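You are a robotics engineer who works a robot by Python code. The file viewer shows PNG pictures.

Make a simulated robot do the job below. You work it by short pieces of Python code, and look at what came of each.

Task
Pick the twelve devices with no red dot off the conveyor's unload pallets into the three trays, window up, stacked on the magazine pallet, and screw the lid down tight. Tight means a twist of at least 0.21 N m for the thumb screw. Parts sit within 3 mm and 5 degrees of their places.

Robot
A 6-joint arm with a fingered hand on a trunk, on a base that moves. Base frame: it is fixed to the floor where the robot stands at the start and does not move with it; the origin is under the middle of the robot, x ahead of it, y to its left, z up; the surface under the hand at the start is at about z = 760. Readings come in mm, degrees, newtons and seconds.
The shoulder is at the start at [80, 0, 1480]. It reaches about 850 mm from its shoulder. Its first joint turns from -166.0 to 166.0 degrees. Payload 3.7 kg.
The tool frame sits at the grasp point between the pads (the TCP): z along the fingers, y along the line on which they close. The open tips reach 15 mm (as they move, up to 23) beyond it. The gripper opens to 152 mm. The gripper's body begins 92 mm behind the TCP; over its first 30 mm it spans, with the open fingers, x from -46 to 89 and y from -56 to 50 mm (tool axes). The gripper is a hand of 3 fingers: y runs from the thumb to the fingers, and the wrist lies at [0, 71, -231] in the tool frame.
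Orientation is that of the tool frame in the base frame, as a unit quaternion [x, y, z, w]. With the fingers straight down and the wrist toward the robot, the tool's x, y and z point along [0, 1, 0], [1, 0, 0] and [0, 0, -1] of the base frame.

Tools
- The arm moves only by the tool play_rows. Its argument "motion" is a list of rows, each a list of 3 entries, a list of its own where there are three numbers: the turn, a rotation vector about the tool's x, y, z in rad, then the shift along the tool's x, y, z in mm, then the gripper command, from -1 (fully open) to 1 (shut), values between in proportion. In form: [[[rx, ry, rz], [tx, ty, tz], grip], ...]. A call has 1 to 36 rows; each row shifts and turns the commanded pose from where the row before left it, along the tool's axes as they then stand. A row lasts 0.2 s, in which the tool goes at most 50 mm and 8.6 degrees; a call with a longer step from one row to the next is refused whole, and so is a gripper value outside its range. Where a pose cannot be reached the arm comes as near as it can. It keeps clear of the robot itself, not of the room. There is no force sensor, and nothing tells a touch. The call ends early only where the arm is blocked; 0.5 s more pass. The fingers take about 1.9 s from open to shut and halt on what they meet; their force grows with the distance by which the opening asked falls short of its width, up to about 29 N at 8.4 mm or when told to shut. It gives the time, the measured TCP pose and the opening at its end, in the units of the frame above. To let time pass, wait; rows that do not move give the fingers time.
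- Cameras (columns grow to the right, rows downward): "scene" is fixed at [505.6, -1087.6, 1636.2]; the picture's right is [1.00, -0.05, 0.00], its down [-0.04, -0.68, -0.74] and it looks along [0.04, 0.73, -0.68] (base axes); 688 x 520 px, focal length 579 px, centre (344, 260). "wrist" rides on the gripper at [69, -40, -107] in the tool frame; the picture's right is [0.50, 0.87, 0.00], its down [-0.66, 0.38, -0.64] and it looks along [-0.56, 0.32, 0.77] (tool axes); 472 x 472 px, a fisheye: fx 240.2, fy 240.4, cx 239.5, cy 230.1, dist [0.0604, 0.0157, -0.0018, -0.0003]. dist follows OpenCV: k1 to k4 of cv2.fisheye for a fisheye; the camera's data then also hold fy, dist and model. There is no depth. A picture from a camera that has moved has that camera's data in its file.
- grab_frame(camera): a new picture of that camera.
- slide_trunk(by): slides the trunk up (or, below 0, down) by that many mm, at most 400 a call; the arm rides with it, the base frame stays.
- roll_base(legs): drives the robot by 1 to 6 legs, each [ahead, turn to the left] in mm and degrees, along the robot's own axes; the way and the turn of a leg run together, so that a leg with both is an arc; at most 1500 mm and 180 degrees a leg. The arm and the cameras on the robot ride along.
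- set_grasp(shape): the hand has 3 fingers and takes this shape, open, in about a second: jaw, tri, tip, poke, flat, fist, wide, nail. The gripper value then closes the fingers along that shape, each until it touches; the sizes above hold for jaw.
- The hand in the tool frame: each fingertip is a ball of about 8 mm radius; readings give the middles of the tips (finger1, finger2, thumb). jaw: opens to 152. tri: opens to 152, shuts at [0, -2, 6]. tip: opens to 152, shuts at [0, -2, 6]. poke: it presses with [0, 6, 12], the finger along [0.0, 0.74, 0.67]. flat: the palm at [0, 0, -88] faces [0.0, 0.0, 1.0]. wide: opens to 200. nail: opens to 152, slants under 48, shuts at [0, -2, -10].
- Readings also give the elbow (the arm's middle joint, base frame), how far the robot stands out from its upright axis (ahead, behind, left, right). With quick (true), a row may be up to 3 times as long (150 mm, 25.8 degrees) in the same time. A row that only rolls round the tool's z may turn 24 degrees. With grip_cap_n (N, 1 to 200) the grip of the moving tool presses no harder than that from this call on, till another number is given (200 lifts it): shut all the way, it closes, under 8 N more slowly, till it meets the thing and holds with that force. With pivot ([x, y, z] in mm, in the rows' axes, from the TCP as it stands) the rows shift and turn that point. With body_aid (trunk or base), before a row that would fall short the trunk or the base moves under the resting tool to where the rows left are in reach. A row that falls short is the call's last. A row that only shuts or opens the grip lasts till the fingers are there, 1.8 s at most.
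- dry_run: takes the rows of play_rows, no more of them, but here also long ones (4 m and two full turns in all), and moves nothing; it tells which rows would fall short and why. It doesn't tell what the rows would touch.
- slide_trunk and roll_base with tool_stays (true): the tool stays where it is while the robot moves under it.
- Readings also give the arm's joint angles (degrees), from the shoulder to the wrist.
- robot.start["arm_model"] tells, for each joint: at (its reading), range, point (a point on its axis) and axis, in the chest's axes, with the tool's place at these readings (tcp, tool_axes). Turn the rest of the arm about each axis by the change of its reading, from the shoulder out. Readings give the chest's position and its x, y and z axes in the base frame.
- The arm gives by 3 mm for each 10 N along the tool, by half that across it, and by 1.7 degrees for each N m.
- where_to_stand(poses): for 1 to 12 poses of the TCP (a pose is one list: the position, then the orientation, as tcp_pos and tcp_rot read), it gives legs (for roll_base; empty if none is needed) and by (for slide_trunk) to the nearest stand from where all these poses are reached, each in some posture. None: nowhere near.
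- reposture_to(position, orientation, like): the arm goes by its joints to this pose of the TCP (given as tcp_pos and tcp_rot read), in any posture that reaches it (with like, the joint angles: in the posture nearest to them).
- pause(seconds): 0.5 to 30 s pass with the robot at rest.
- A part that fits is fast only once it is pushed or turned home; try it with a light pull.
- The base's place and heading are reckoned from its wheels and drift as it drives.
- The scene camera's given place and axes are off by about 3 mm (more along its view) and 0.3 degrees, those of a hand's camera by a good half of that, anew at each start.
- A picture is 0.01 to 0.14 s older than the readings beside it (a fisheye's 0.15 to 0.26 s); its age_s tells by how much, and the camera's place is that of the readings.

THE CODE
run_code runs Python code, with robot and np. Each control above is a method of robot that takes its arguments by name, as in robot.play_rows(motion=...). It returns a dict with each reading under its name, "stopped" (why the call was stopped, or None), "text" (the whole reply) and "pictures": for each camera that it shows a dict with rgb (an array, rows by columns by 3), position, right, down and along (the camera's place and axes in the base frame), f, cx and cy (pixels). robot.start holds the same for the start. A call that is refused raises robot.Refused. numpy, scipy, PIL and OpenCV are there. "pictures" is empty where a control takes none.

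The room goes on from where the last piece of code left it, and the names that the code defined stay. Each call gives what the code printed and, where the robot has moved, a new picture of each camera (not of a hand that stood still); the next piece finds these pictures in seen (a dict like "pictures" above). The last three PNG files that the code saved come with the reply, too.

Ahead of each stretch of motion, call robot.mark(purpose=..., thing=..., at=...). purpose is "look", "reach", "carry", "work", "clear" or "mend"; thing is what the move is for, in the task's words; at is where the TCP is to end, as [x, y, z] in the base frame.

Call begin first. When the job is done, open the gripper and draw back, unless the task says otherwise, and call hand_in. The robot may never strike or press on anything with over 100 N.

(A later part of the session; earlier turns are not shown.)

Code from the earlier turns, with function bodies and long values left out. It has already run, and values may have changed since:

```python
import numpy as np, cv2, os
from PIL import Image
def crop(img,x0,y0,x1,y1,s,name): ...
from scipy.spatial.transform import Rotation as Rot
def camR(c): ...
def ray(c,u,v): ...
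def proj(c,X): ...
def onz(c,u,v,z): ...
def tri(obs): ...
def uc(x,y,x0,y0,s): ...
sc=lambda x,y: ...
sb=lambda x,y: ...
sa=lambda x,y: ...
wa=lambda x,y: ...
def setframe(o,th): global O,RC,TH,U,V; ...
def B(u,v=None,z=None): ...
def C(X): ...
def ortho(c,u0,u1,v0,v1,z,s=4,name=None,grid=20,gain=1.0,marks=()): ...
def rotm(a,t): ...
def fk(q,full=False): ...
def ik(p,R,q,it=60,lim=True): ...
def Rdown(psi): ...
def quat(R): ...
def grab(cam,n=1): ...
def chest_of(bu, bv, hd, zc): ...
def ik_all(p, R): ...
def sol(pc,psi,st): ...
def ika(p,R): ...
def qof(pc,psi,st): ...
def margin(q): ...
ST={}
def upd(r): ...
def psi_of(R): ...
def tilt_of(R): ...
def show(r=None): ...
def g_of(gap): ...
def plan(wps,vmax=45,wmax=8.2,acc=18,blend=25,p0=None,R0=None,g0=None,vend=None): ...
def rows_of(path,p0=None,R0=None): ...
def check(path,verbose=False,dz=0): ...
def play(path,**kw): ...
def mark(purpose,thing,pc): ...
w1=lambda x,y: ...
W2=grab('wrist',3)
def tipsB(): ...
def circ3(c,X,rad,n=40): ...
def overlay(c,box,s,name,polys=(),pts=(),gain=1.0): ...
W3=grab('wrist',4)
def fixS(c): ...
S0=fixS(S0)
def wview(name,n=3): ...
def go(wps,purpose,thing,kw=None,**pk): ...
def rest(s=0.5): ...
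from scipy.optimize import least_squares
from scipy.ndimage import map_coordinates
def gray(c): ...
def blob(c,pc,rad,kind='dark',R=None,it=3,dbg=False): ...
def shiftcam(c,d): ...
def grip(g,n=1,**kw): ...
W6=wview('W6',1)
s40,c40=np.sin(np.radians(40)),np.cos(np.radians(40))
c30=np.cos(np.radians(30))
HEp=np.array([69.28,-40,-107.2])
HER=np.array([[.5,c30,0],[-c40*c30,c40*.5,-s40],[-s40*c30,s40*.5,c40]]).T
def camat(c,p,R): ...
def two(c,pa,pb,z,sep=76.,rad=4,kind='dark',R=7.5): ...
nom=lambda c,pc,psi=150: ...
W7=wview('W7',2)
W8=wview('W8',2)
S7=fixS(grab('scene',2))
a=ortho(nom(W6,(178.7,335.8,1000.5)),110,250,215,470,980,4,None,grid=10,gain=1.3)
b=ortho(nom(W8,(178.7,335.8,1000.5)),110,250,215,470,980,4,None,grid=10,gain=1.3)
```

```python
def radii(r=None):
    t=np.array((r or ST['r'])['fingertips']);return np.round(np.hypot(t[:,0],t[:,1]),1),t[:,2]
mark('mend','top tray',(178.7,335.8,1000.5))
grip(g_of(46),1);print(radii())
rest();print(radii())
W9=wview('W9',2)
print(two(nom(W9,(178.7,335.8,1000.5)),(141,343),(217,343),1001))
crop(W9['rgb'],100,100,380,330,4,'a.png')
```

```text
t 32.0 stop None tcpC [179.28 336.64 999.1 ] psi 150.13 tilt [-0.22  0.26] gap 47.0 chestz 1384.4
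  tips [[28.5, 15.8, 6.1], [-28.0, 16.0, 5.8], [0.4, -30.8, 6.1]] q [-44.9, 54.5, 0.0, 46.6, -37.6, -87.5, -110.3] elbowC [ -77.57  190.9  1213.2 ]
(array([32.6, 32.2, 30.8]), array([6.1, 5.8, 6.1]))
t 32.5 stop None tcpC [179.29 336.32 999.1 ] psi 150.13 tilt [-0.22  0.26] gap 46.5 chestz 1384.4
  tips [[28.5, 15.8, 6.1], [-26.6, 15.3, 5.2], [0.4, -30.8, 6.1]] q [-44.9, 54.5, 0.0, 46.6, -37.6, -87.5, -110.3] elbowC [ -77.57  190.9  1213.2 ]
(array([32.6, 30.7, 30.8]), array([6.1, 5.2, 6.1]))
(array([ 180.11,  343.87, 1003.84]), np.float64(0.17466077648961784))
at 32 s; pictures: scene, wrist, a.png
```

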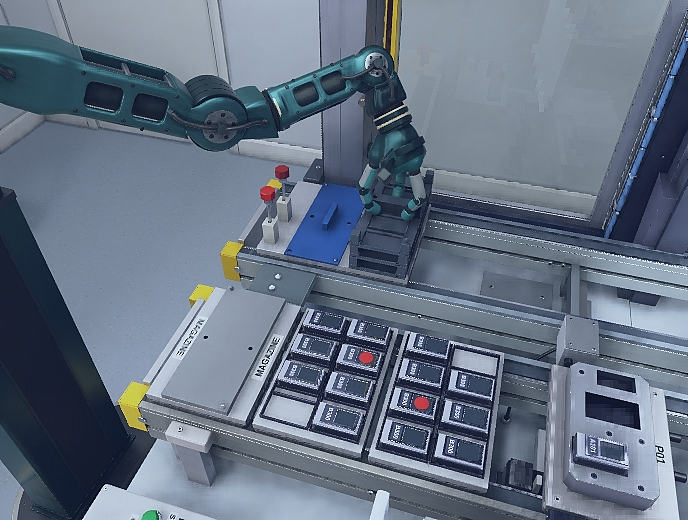

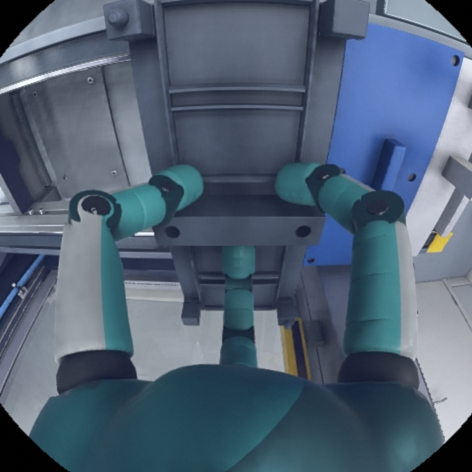

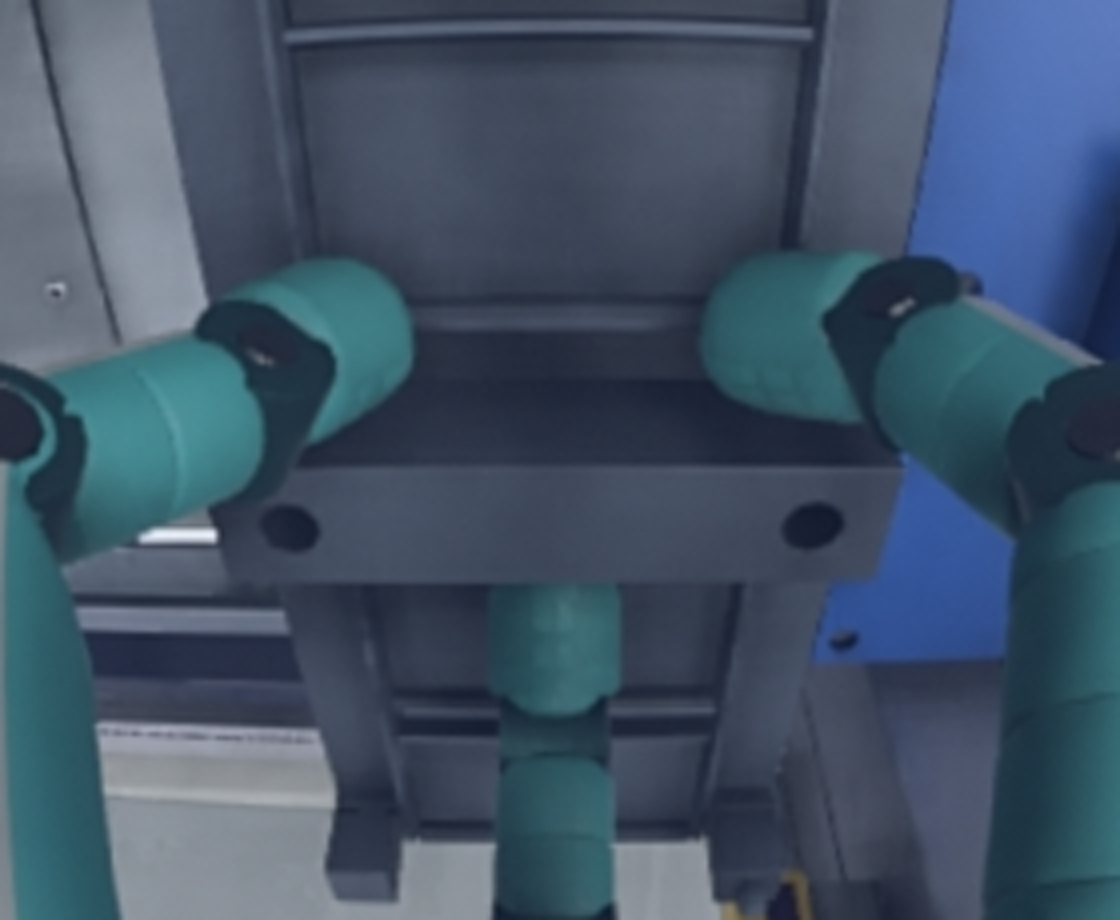

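```python
mark('mend','top tray',(178.7,335.8,1000.5))
grip(g_of(27),1);print(radii())
rest(0.8);print(radii())
W10=wview('W10',2)
crop(W10['rgb'],100,100,380,330,4,'a.png')
a=ortho(nom(W9,(178.7,335.8,1000.5)),110,250,215,470,980,4,None,grid=10,gain=1.3)
b=ortho(nom(W10,(178.7,335.8,1000.5)),110,250,215,470,980,4,None,grid=10,gain=1.3)
Image.fromarray(np.hstack([a,b])).save('b.png')
```

```text
t 33.8 stop None tcpC [179.06 336.35 998.8 ] psi 150.13 tilt [-0.3   0.35] gap 28.8 chestz 1384.4
  tips [[14.5, 7.9, 3.9], [-22.6, 13.5, 5.8], [0.1, -16.2, 2.9]] q [-44.9, 54.4, 0.0, 46.7, -37.5, -87.5, -110.3] elbowC [ -77.57  190.9  1213.2 ]
(array([16.5, 26.3, 16.2]), array([3.9, 5.8, 2.9]))
t 34.6 stop None tcpC [179.28 336.64 999.  ] psi 150.24 tilt [-0.06  0.25] gap 29.7 chestz 1384.4
  tips [[14.5, 7.9, 3.9], [-22.6, 13.5, 5.8], [0.1, -18.6, 3.7]] q [-44.9, 54.4, 0.0, 46.6, -37.6, -87.5, -110.4] elbowC [ -77.57  190.9  1213.2 ]
(array([16.5, 26.3, 18.6]), array([3.9, 5.8, 3.7]))
at 35 s; pictures: scene, wrist, a.png, b.png
```

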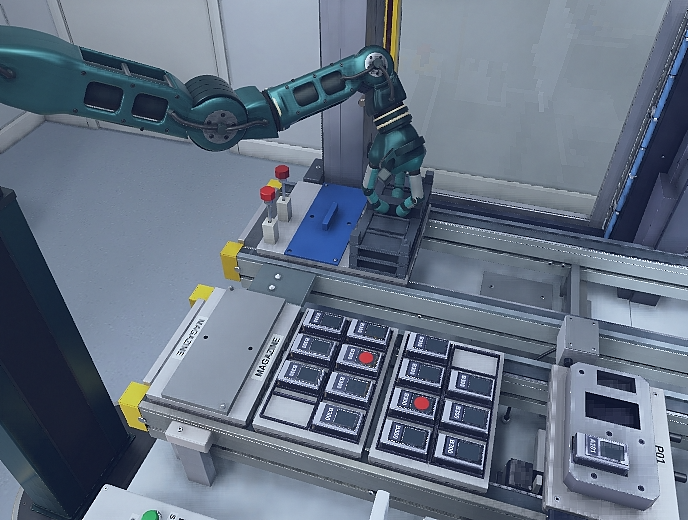

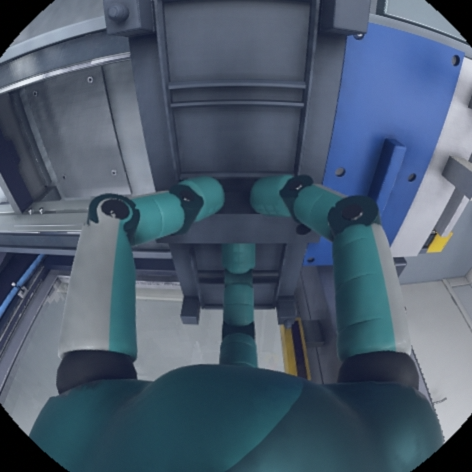

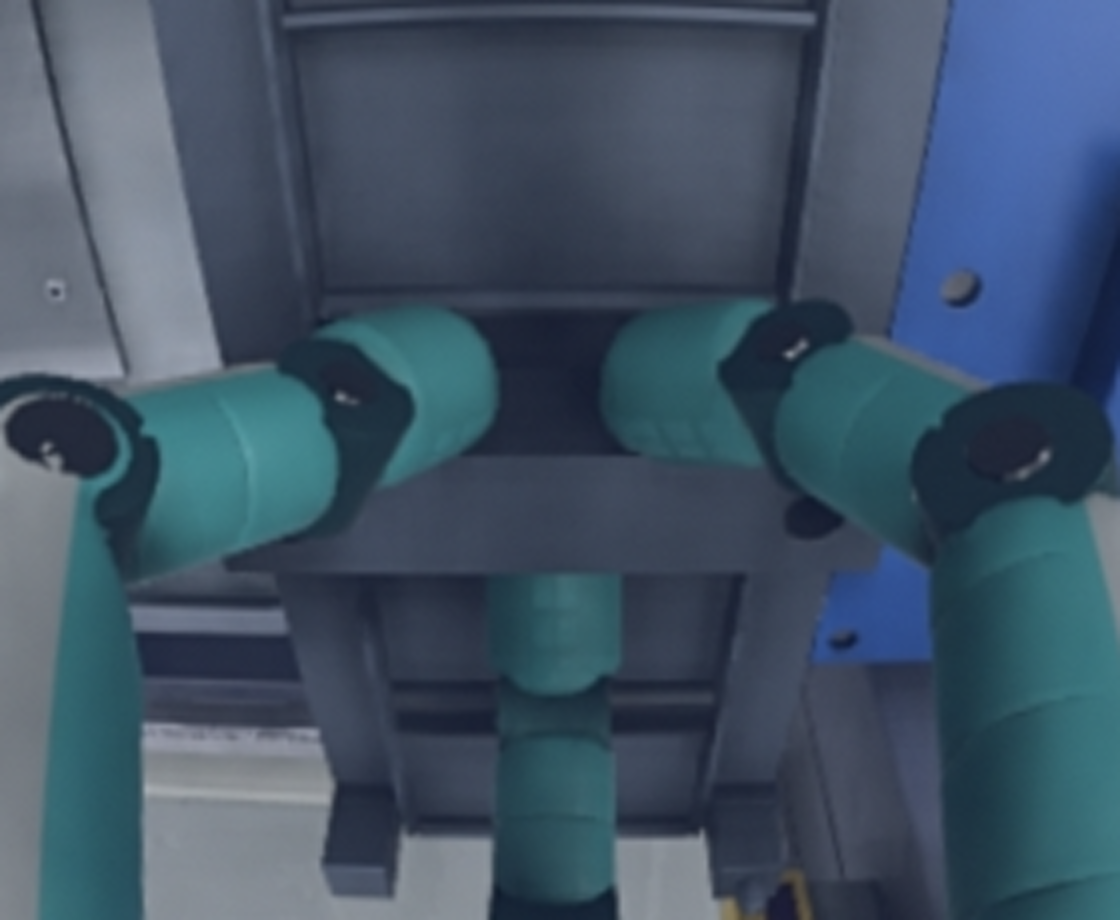

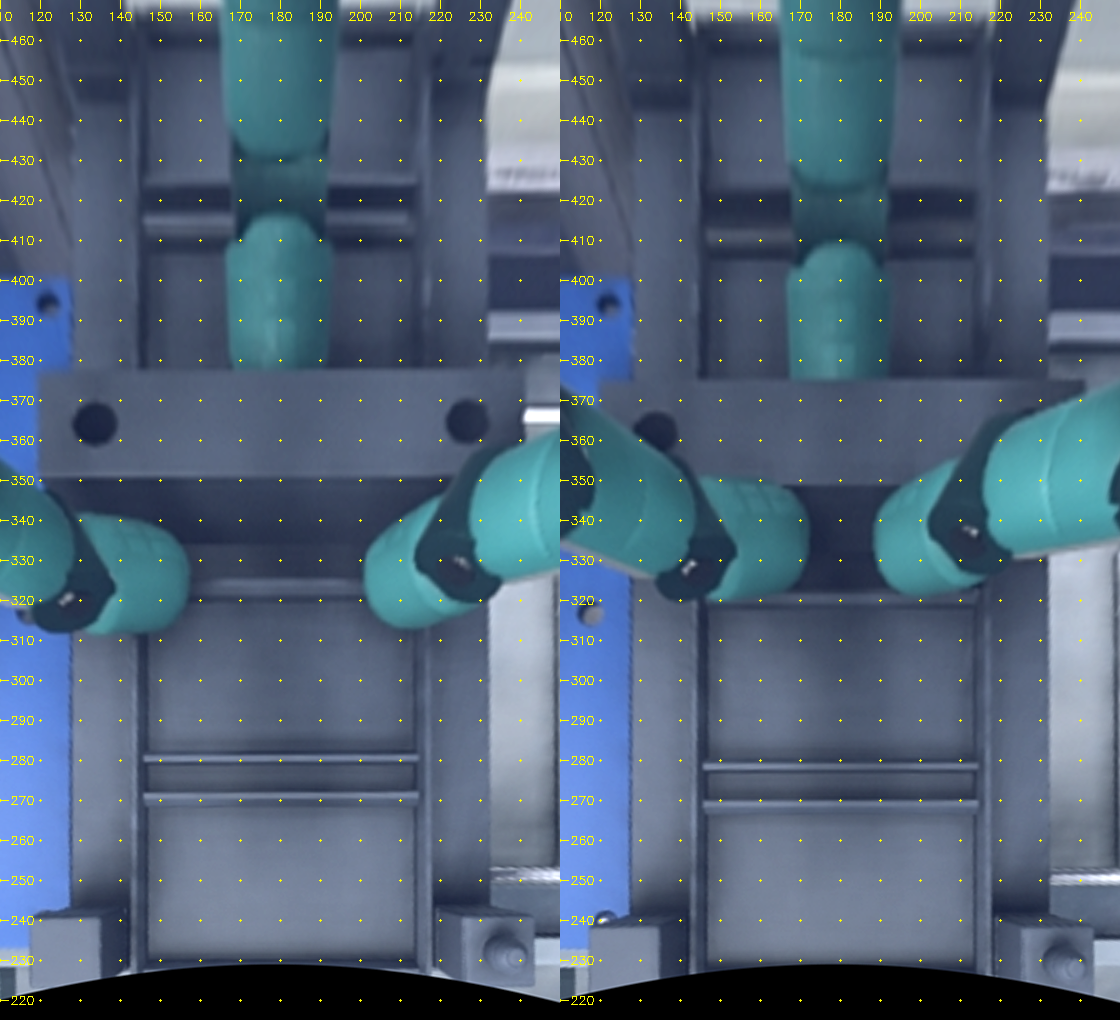

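```python
go([((179.3,336.5,1028),150,None)],'carry','top tray',vmax=12,acc=4,vend=8)
print(radii())
W11=wview('W11',2);S11=fixS(grab('scene',2))
a=ortho(nom(W10,(178.7,335.8,1000.5)),110,250,215,470,980,4,None,grid=10,gain=1.3)
b=ortho(nom(W11,(178.7,335.8,1000.5)),110,250,215,470,980,4,None,grid=10,gain=1.3)
Image.fromarray(np.hstack([a,b])).save('b.png')
overlay(S11,(325,135,455,290),6,'c.png',gain=1.4);
```

```text
margins [27, 26, 24, 23]
t 35.8 stop None tcpC [ 179.52  335.98 1029.1 ] psi 149.52 tilt [ 0.04 -0.41] gap 30.1 chestz 1384.4
  tips [[13.2, 7.9, 3.0], [-22.6, 13.5, 5.8], [0.1, -15.7, 3.4]] q [-45.1, 55.6, 0.0, 50.7, -38.2, -92.2, -113.3] elbowC [ -71.64  195.08 1220.8 ]
  err [ 0.22 -0.52  1.1 ]
(array([15.4, 26.3, 15.7]), array([3. , 5.8, 3.4]))
at 36 s; pictures: scene, wrist, b.png, c.png
```

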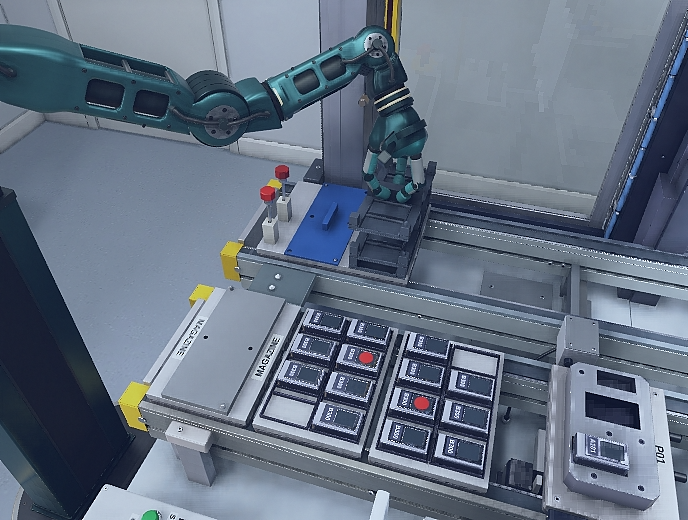

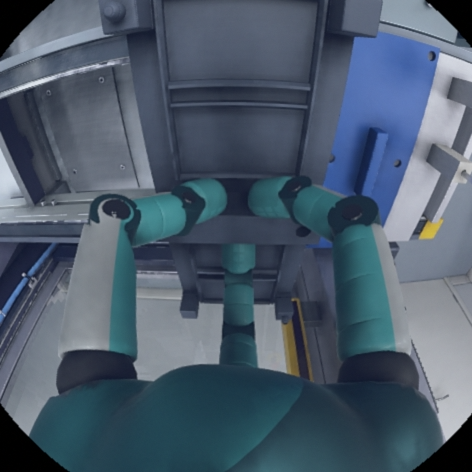

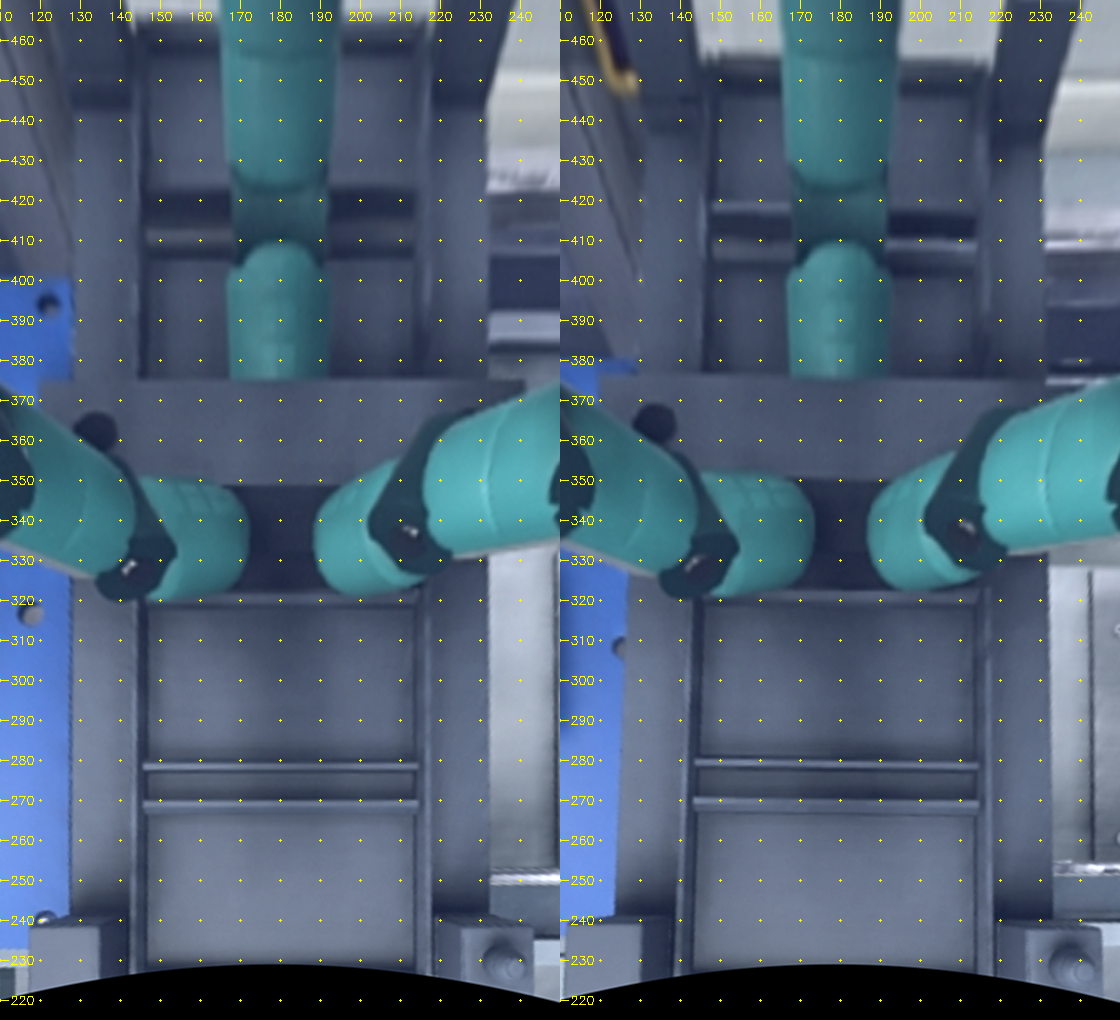

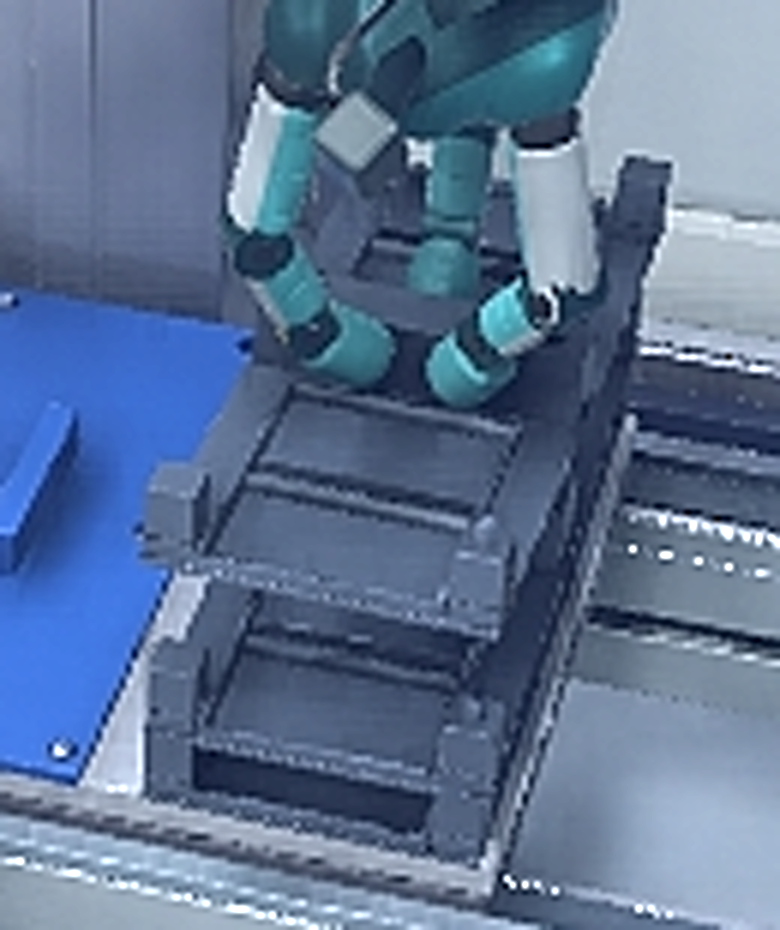

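```python
from scipy.ndimage import gaussian_filter
def Tm(t,rv=(0,0,0)):
    T=np.eye(4);T[:3,:3]=Rot.from_rotvec(np.radians(rv)).as_matrix();T[:3,3]=t;return T
def Tv(T): return np.r_[T[:3,3],np.degrees(Rot.from_matrix(T[:3,:3]).as_rotvec())]
def app(T,X): return np.asarray(X,float)@T[:3,:3].T+T[:3,3]
def teal(c):
    r=c['rgb'].astype(float);m=((r[...,1]-r[...,0])>0.28*r[...,1]+4)&(r[...,2]<r[...,1]*1.25)
    return cv2.dilate(m.astype(np.uint8),np.ones((7,7),np.uint8))>0
def samples(segs,step=3.):
    X=[];D=[];I=[]
    for i,s in enumerate(segs):
        a,b=np.array(s[0],float),np.array(s[1],float);n=max(2,int(np.linalg.norm(b-a)/step))
        for t in (np.arange(n)+.5)/n:X.append(a+t*(b-a));D.append((b-a)/np.linalg.norm(b-a));I.append(i)
    return np.array(X),np.array(D),np.array(I)
def edges(c,X,D,T,rng,pol=None,mask=None,sig=0.6):
    if '_sm' not in c or c.get('_id')!=id(c['rgb']):
        c['_sm']=[gaussian_filter(c['rgb'][...,k].astype(float),sig) for k in range(3)];c['_teal']=teal(c);c['_id']=id(c['rgb'])
    p=proj(c,B(app(T,X)));t=proj(c,B(app(T,X+D*.5)))-p;t/=np.linalg.norm(t,axis=1)[:,None];n=np.c_[-t[:,1],t[:,0]]
    s=np.arange(-rng-.5,rng+.51,.125);prof=0
    for k in(-1,0,1):
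        q=p[:,None]+s[None,:,None]*n[:,None]+k*t[:,None]
        prof=prof+np.stack([map_coordinates(ch,[q[...,1],q[...,0]],order=3,mode='nearest',prefilter=False) for ch in c['_sm']],-1)/3
    g=(prof[:,8:]-prof[:,:-8]);s2=s[4:-4];G=np.linalg.norm(g,axis=2)
    if pol is not None:
        sg=np.sign(g.sum(2));G=np.where((pol[:,None]==0)|(sg==pol[:,None]),G,0)
    lm=np.zeros_like(G,bool);lm[:,1:-1]=(G[:,1:-1]>=G[:,:-2])&(G[:,1:-1]>G[:,2:])
    j=np.argmax(G*lm*np.exp(-.5*(s2/(rng*.7))**2),1);ii=np.arange(len(X));st=G[ii,j]*lm[ii,j]
    e=p+s2[j][:,None]*n;H,W=c['rgb'].shape[:2];pi=np.clip(np.round(e).astype(int),0,[W-1,H-1])
    ok=(st>3)&~c['_teal'][pi[:,1],pi[:,0]]&(p[:,0]>2)&(p[:,1]>2)&(p[:,0]<W-3)&(p[:,1]<H-3)
    return e,n,ok,st,np.sign(g[ii,j].sum(1))
def fit(views,T,rngs=(5,3,2,1.5,1.5),prior=(20,20,20,20,20,20),verbose=True,step=3.):
    T0=T.copy();x=np.zeros(6);prior=np.array(prior,float)
    def TT(x):
        A=T0.copy();A[:3,:3]=Rot.from_rotvec(np.radians(x[3:])).as_matrix()@T0[:3,:3];A[:3,3]+=x[:3];return A
    S=[(c,)+samples(sg,step)+(np.array([s[2] if len(s)>2 else 0 for s in sg]),) for c,sg in views]
    for rng in rngs:
        M=[]
        for c,X,D,I,pol in S:
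            e,n,ok,st,_=edges(c,X,D,TT(x),rng,pol[I]);M.append((c,X[ok],e[ok],n[ok],np.minimum(st[ok]/12,1),I[ok]))
        def res(x):return np.concatenate([w*((proj(c,B(app(TT(x),X)))-e)*n).sum(1) for c,X,e,n,w,I in M]+[x/prior])
        x=least_squares(res,x,loss='soft_l1',f_scale=0.4).x
    if verbose:
        for c,X,e,n,w,I in M:
            r=((proj(c,B(app(TT(x),X)))-e)*n).sum(1);print('  n',len(r),'med|r| %.2f'%np.median(abs(r)),{int(i):round(float(np.median(r[I==i])),1) for i in np.unique(I)})
    return TT(x)
def polys(c,segs,T,col=(255,60,0)):
    return [(proj(c,B(app(T,np.linspace(s[0],s[1],12)))),col) for s in segs]
def rect(u0,u1,v0,v1,z): return [((u0,v0,z),(u1,v0,z)),((u1,v0,z),(u1,v1,z)),((u1,v1,z),(u0,v1,z)),((u0,v1,z),(u0,v0,z))]
HT=22.
TRAYW=[((-52,-98,0),(-52,-20,0)),((52,-98,0),(52,-20,0)),((52,45,0),(52,98,0)),((-52,45,0),(-52,98,0)),
 ((-45,11,HT),(45,11,HT)),((-45,-11,HT),(45,-11,HT)),
 ((-52,-113,HT),(-52,-103,HT)),((52,-113,HT),(52,-103,HT)),((-51,-101,HT),(-39,-101,HT)),((39,-101,HT),(51,-101,HT)),((-38,-113,HT),(-38,-103,HT)),((38,-113,HT),(38,-103,HT)),
 ((39,115,HT),(51,115,HT)),((52,101,2),(52,101,HT)),((38,115,5),(38,115,HT)),((-38,115,5),(-38,115,HT)),((50,-9,HT),(50,9,HT)),((-50,-9,HT),(-50,9,HT))]
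c=nom(W9,(178.7,335.8,1000.5));T9=fit([(c,TRAYW)],Tm((180.1,343.5,980.5)),rngs=(3,2,1.5,1.5));print(Tv(T9))
overlay(c,(80,0,400,340),3.5,'a.png',polys(c,TRAYW,T9),gain=1.4)
c=nom(W11,(178.7,335.8,1000.5));T11=fit([(c,TRAYW)],Tm((180.1,341.5,980.5),(-3,0,-1)));print(Tv(T11))
overlay(c,(80,0,400,340),3.5,'b.png',polys(c,TRAYW,T11),gain=1.4);
```

```text
n 166 med|r| 0.14 {0: 0.0, 1: 0.1, 2: -0.0, 3: -0.6, 4: 0.2, 5: 0.0, 7: 0.8, 8: -0.5, 9: -0.1, 11: 0.5, 12: -0.1, 13: 0.3, 14: 0.8, 16: -0.5, 17: -0.7}
[179.67 344.31 981.13  -0.4   -0.2    0.09]
  n 137 med|r| 0.13 {0: 0.0, 1: -0.1, 2: 0.0, 3: -0.5, 4: 0.0, 5: 0.0, 6: 0.1, 7: 0.3, 8: 0.1, 9: -0.4, 10: -1.4, 11: 0.5, 12: 0.1, 13: 0.1, 14: 0.6, 15: -1.4, 17: 0.2}
[179.92 342.69 980.7   -3.37   0.42  -0.72]
at 36 s; pictures: a.png, b.png
```

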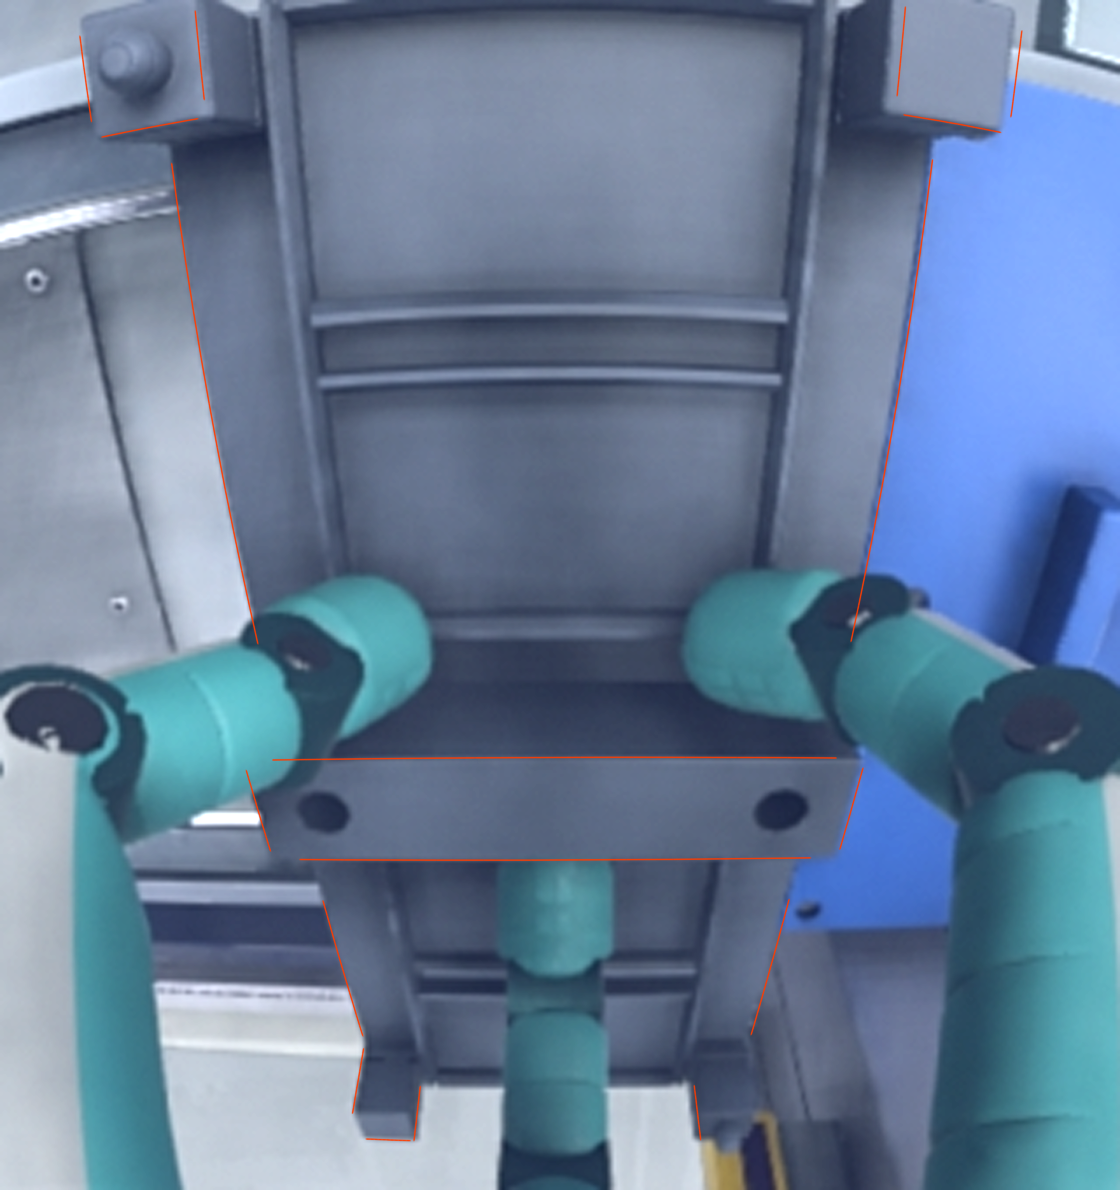

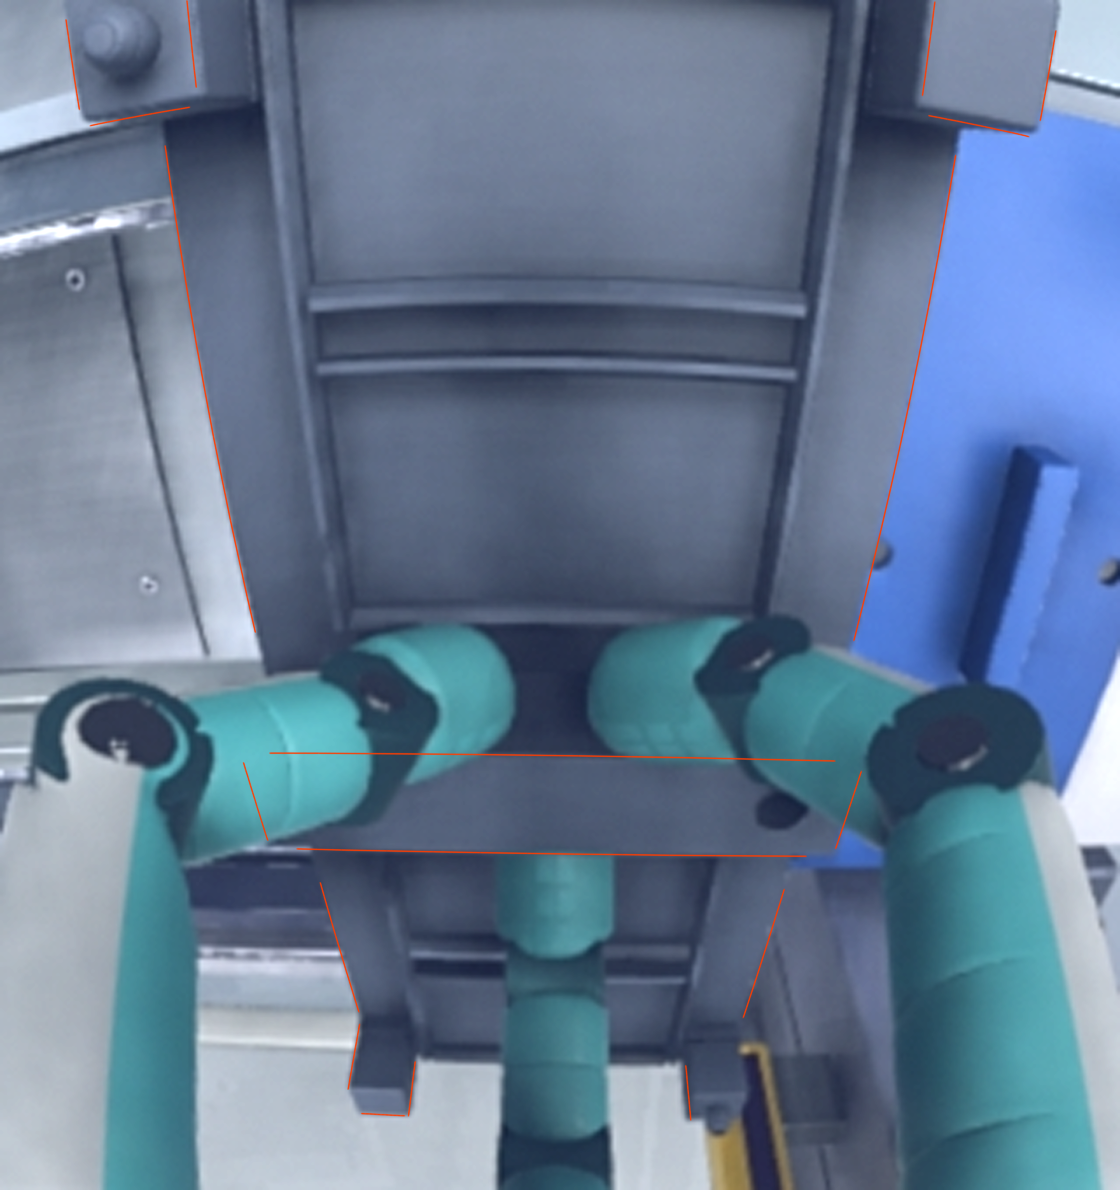

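```python
def Ttool(p=None,R=None):
    p=ST['p'] if p is None else p;R=ST['R'] if R is None else R
    T=np.eye(4);T[:3,:3]=RC.T@R;T[:3,3]=C(p);return T
def Tnom(pc,psi=150): return Ttool(B(*pc),Rdown(psi))
def wp(T,g=None): return (tuple(T[:3,3]),RC@T[:3,:3],g)
def camT(c,T): return camat(c,B(T[:3,3]),RC@T[:3,:3])
inv=np.linalg.inv
HOLD=inv(Tnom((178.7,335.8,1000.5)))@T11
def carry_to(pc,rv=(0,0,0)): return Tm(pc,rv)@inv(HOLD)
go([wp(carry_to((130,150,1005),(-1.5,0,0))),wp(carry_to((0,0,985),(-.4,0,0))),wp(carry_to((0,0,952),(-.4,0,0)))],'carry','top tray',vmax=40,acc=10,blend=50,vend=5)
rest();print(radii())
W12=wview('W12',2);S12=fixS(grab('scene',2))
Tt=Ttool(*ST['want'][:2]);c=camT(W12,Tt)
T12=fit([(c,TRAYW)],Tt@HOLD);print(Tv(T12))
overlay(c,(0,0,472,340),2.8,'a.png',polys(c,TRAYW,T12),gain=1.2)
overlay(S12,(130,260,330,440),5,'b.png',polys(S12,rect(-52,52,-115,115,0),T12),gain=1.2);
```

```text
margins [21, 19, 16, 13, 12, 10, 9, 7, 6, 6, 6, 7, 7, 9, 10]
t 39.3 stop None tcpC [ -0.1   -8.21 968.8 ] psi 150.89 tilt [0.43 3.38] gap 29.4 chestz 1384.4
  tips [[14.7, 7.5, 3.5], [-22.6, 13.5, 5.8], [-0.3, -16.9, 4.5]] q [-7.8, -2.5, 0.0, 137.1, -18.9, -99.4, -153.3] elbowC [-275.16  -10.63 1041.7 ]
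  err [ 1.17 -0.28 -2.61]
t 39.8 stop None tcpC [  0.35  -8.26 969.  ] psi 150.89 tilt [0.43 3.38] gap 29.4 chestz 1384.4
  tips [[14.7, 7.5, 3.5], [-22.6, 13.5, 5.8], [-0.3, -16.9, 4.5]] q [-7.8, -2.4, 0.0, 137.1, -19.0, -99.4, -153.3] elbowC [-275.16  -10.63 1041.7 ]
(array([16.5, 26.3, 16.9]), array([3.5, 5.8, 4.5]))
  n 137 med|r| 0.13 {0: 0.1, 1: -0.0, 2: 0.0, 3: -0.1, 4: 0.0, 5: -0.1, 6: -0.4, 7: 0.1, 8: -0.4, 9: 0.1, 11: 0.1, 12: 0.4, 13: 0.3, 14: 0.7, 15: -1.3, 17: 0.4}
[  0.19   0.22 951.18  -0.41   0.36  -0.17]
at 40 s; pictures: scene, wrist, a.png, b.png
```

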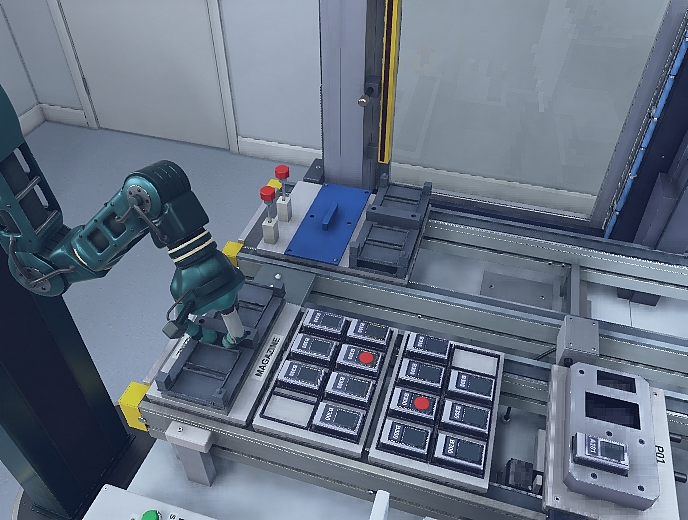

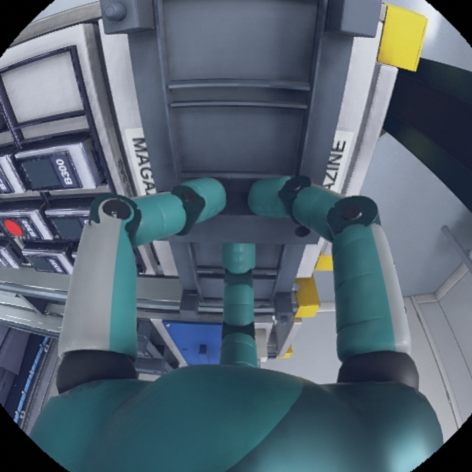

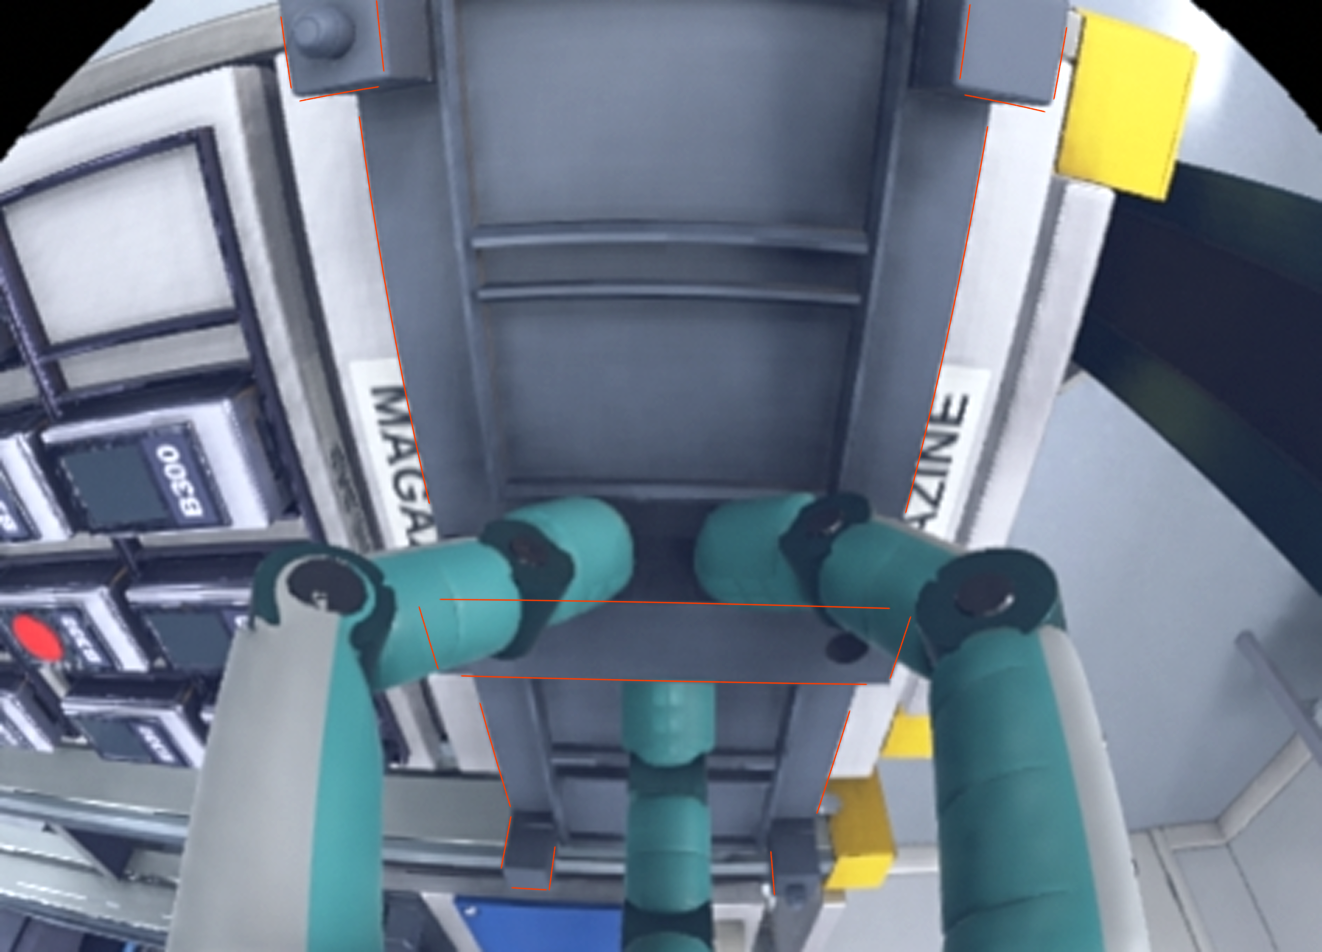

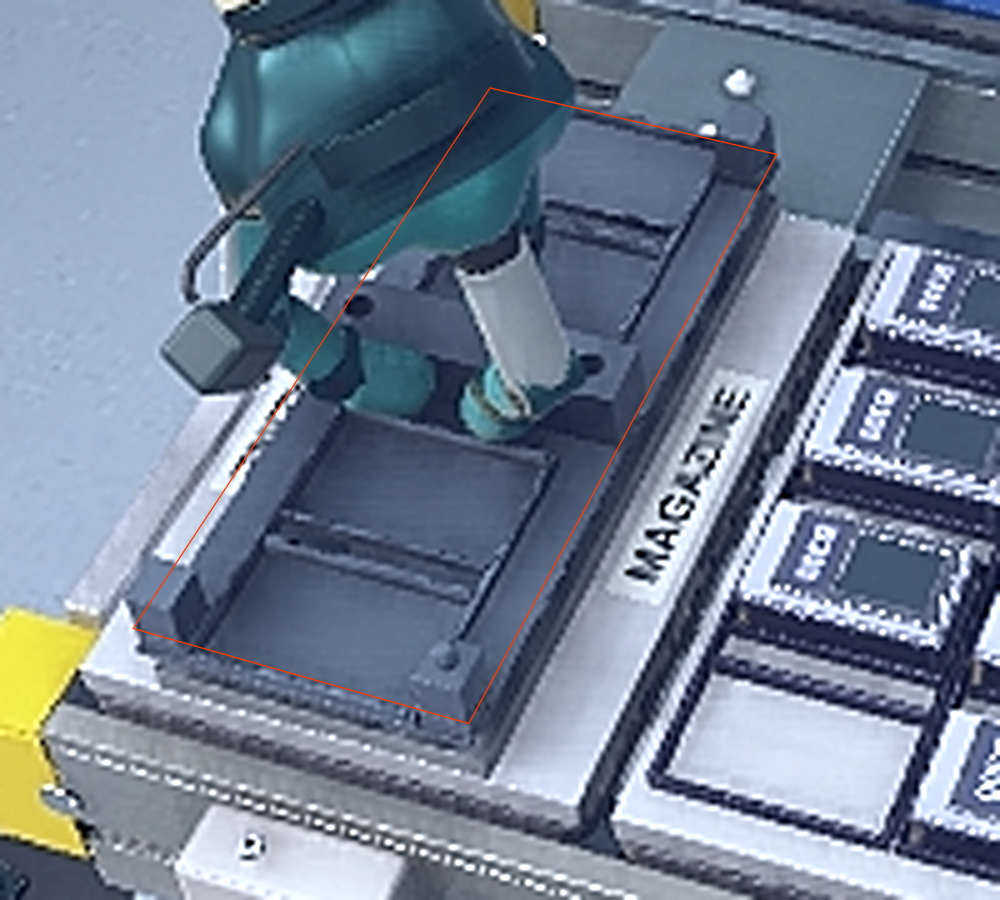

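```python
a=ortho(W3,-100,180,-130,130,922.5,3,None,grid=10)
b=ortho(c,-100,180,-130,130,922.5,3,None,grid=10)
Image.fromarray(np.hstack([a,b])).save('a.png')
ortho(S0,-100,180,-130,130,922.5,3,'b.png',grid=10);
```

```text
at 40 s; pictures: a.png, b.png
```

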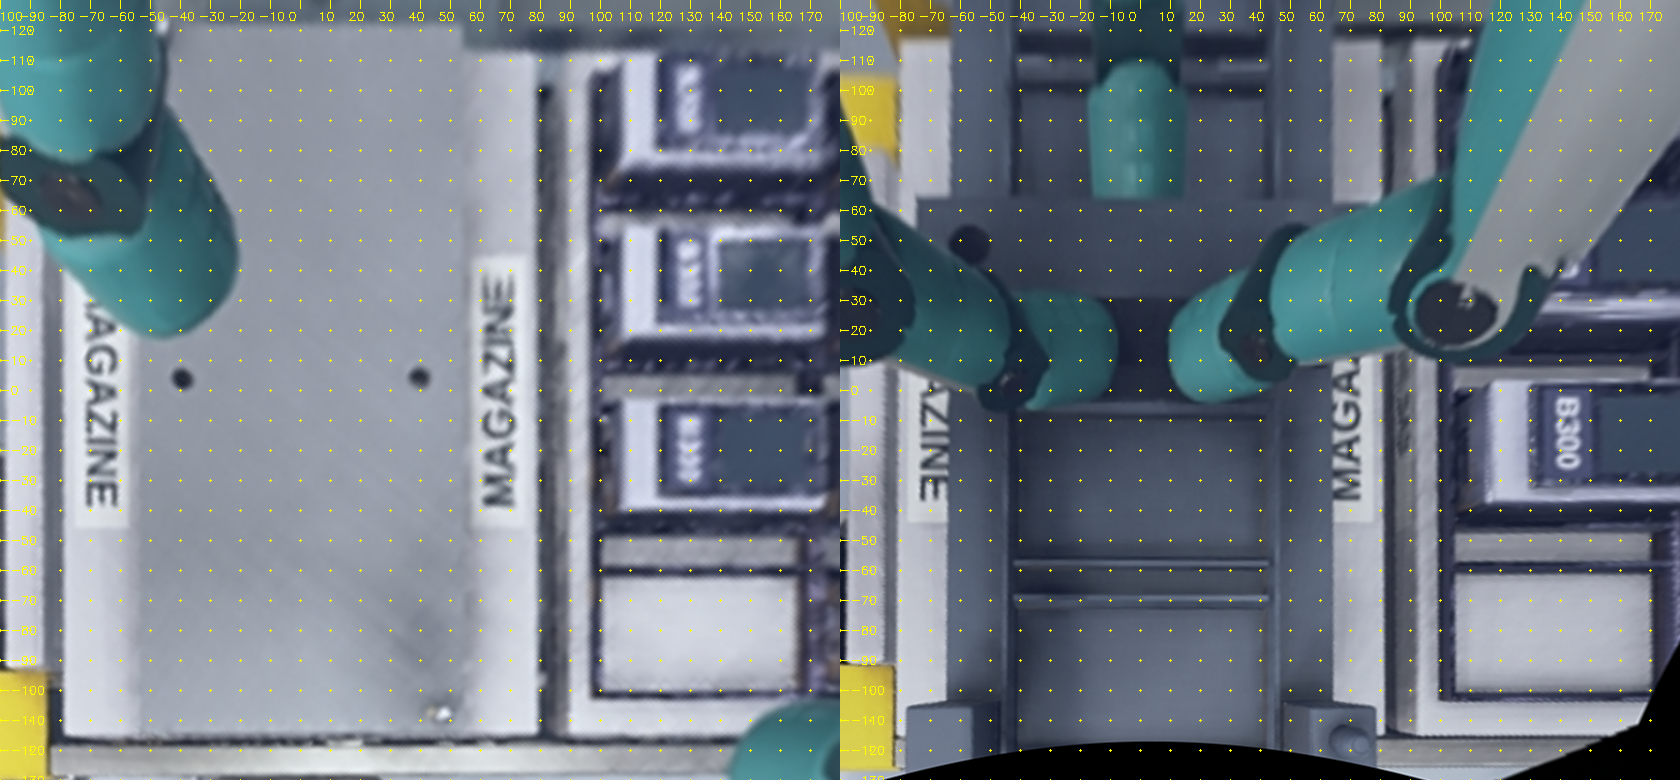

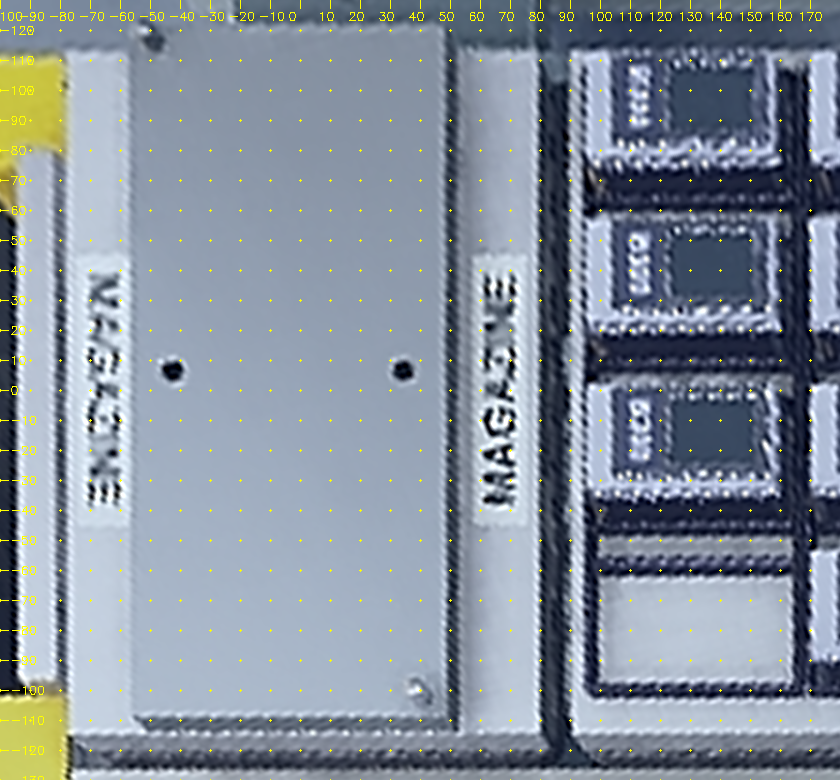

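```python
PAL=[((-79,-100,0),(-79,-50,0)),((79,-100,0),(79,-50,0)),((79,60,0),(79,100,0)),((-79,60,0),(-79,100,0)),((-74,-45,0),(-64,-45,0)),((64,-45,0),(74,-45,0)),((64,-114,0),(77,-114,0)),((64,114,0),(77,114,0)),((-77,114,0),(-64,114,0)),((92,-114,0),(140,-114,0)),((-79,-40,0),(-79,-5,0)),((79,-40,0),(79,0,0))]
for nm,cc in(('W3',W3),('W2',W2),('S',S0)):
    Tp=fit([(cc,PAL)],Tm((0,0,922.5)),rngs=(2,1.5,1.5),prior=(9,9,9,.05,.05,9));print(nm,Tv(Tp),two(cc,(-38,0),(38,0),932,rad=3))
Tp=fit([(c,PAL)],Tm((0,0,926)),rngs=(3,2,1.5,1.5),prior=(9,9,9,1,1,9));print(Tv(Tp))
overlay(c,(0,0,472,340),2.8,'a.png',polys(c,PAL,Tp),gain=1.0);
print('tray in pallet frame',Tv(inv(Tp)@T12))
```

```text
n 100 med|r| 0.12 {0: -0.0, 1: -0.0, 2: 0.1, 3: -1.4, 4: 0.5, 5: 0.4, 6: 0.2, 7: -0.0, 9: -0.2, 10: 0.0, 11: -0.0}
W3 [  0.09  -1.33 922.44  -0.     0.     0.12] (array([  0.01,  -1.12, 933.07]), np.float64(0.4065110378464204))
  n 92 med|r| 0.12 {0: 0.0, 1: -0.0, 2: -0.0, 4: 0.4, 5: 0.4, 6: 0.1, 7: 0.0, 8: -0.2, 9: -0.4, 10: 0.0, 11: -0.0}
W2 [ -0.17  -1.61 923.58  -0.    -0.     0.11] (array([ -0.23,  -1.36, 933.96]), np.float64(0.24827166838067674))
  n 116 med|r| 0.12 {0: -0.1, 1: 0.0, 2: 0.1, 3: 0.0, 4: 0.4, 5: 0.5, 6: -0.0, 7: 0.2, 8: 0.1, 9: -0.1, 10: 0.0, 11: 0.1}
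S [  0.05   0.39 920.55   0.01  -0.     0.09] (array([  0.03,   0.63, 930.6 ]), np.float64(0.04167615413294001))
  n 113 med|r| 0.11 {0: 0.0, 1: -0.0, 2: 0.0, 3: -0.1, 4: -0.1, 5: 0.1, 6: -1.0, 7: 0.0, 8: 0.1, 9: 0.0, 10: -0.0, 11: 0.0}
[  0.23  -0.31 925.86  -0.63  -0.04  -0.08]
tray in pallet frame [-0.03  0.25 25.33  0.21  0.4  -0.09]
at 40 s; pictures: a.png
```

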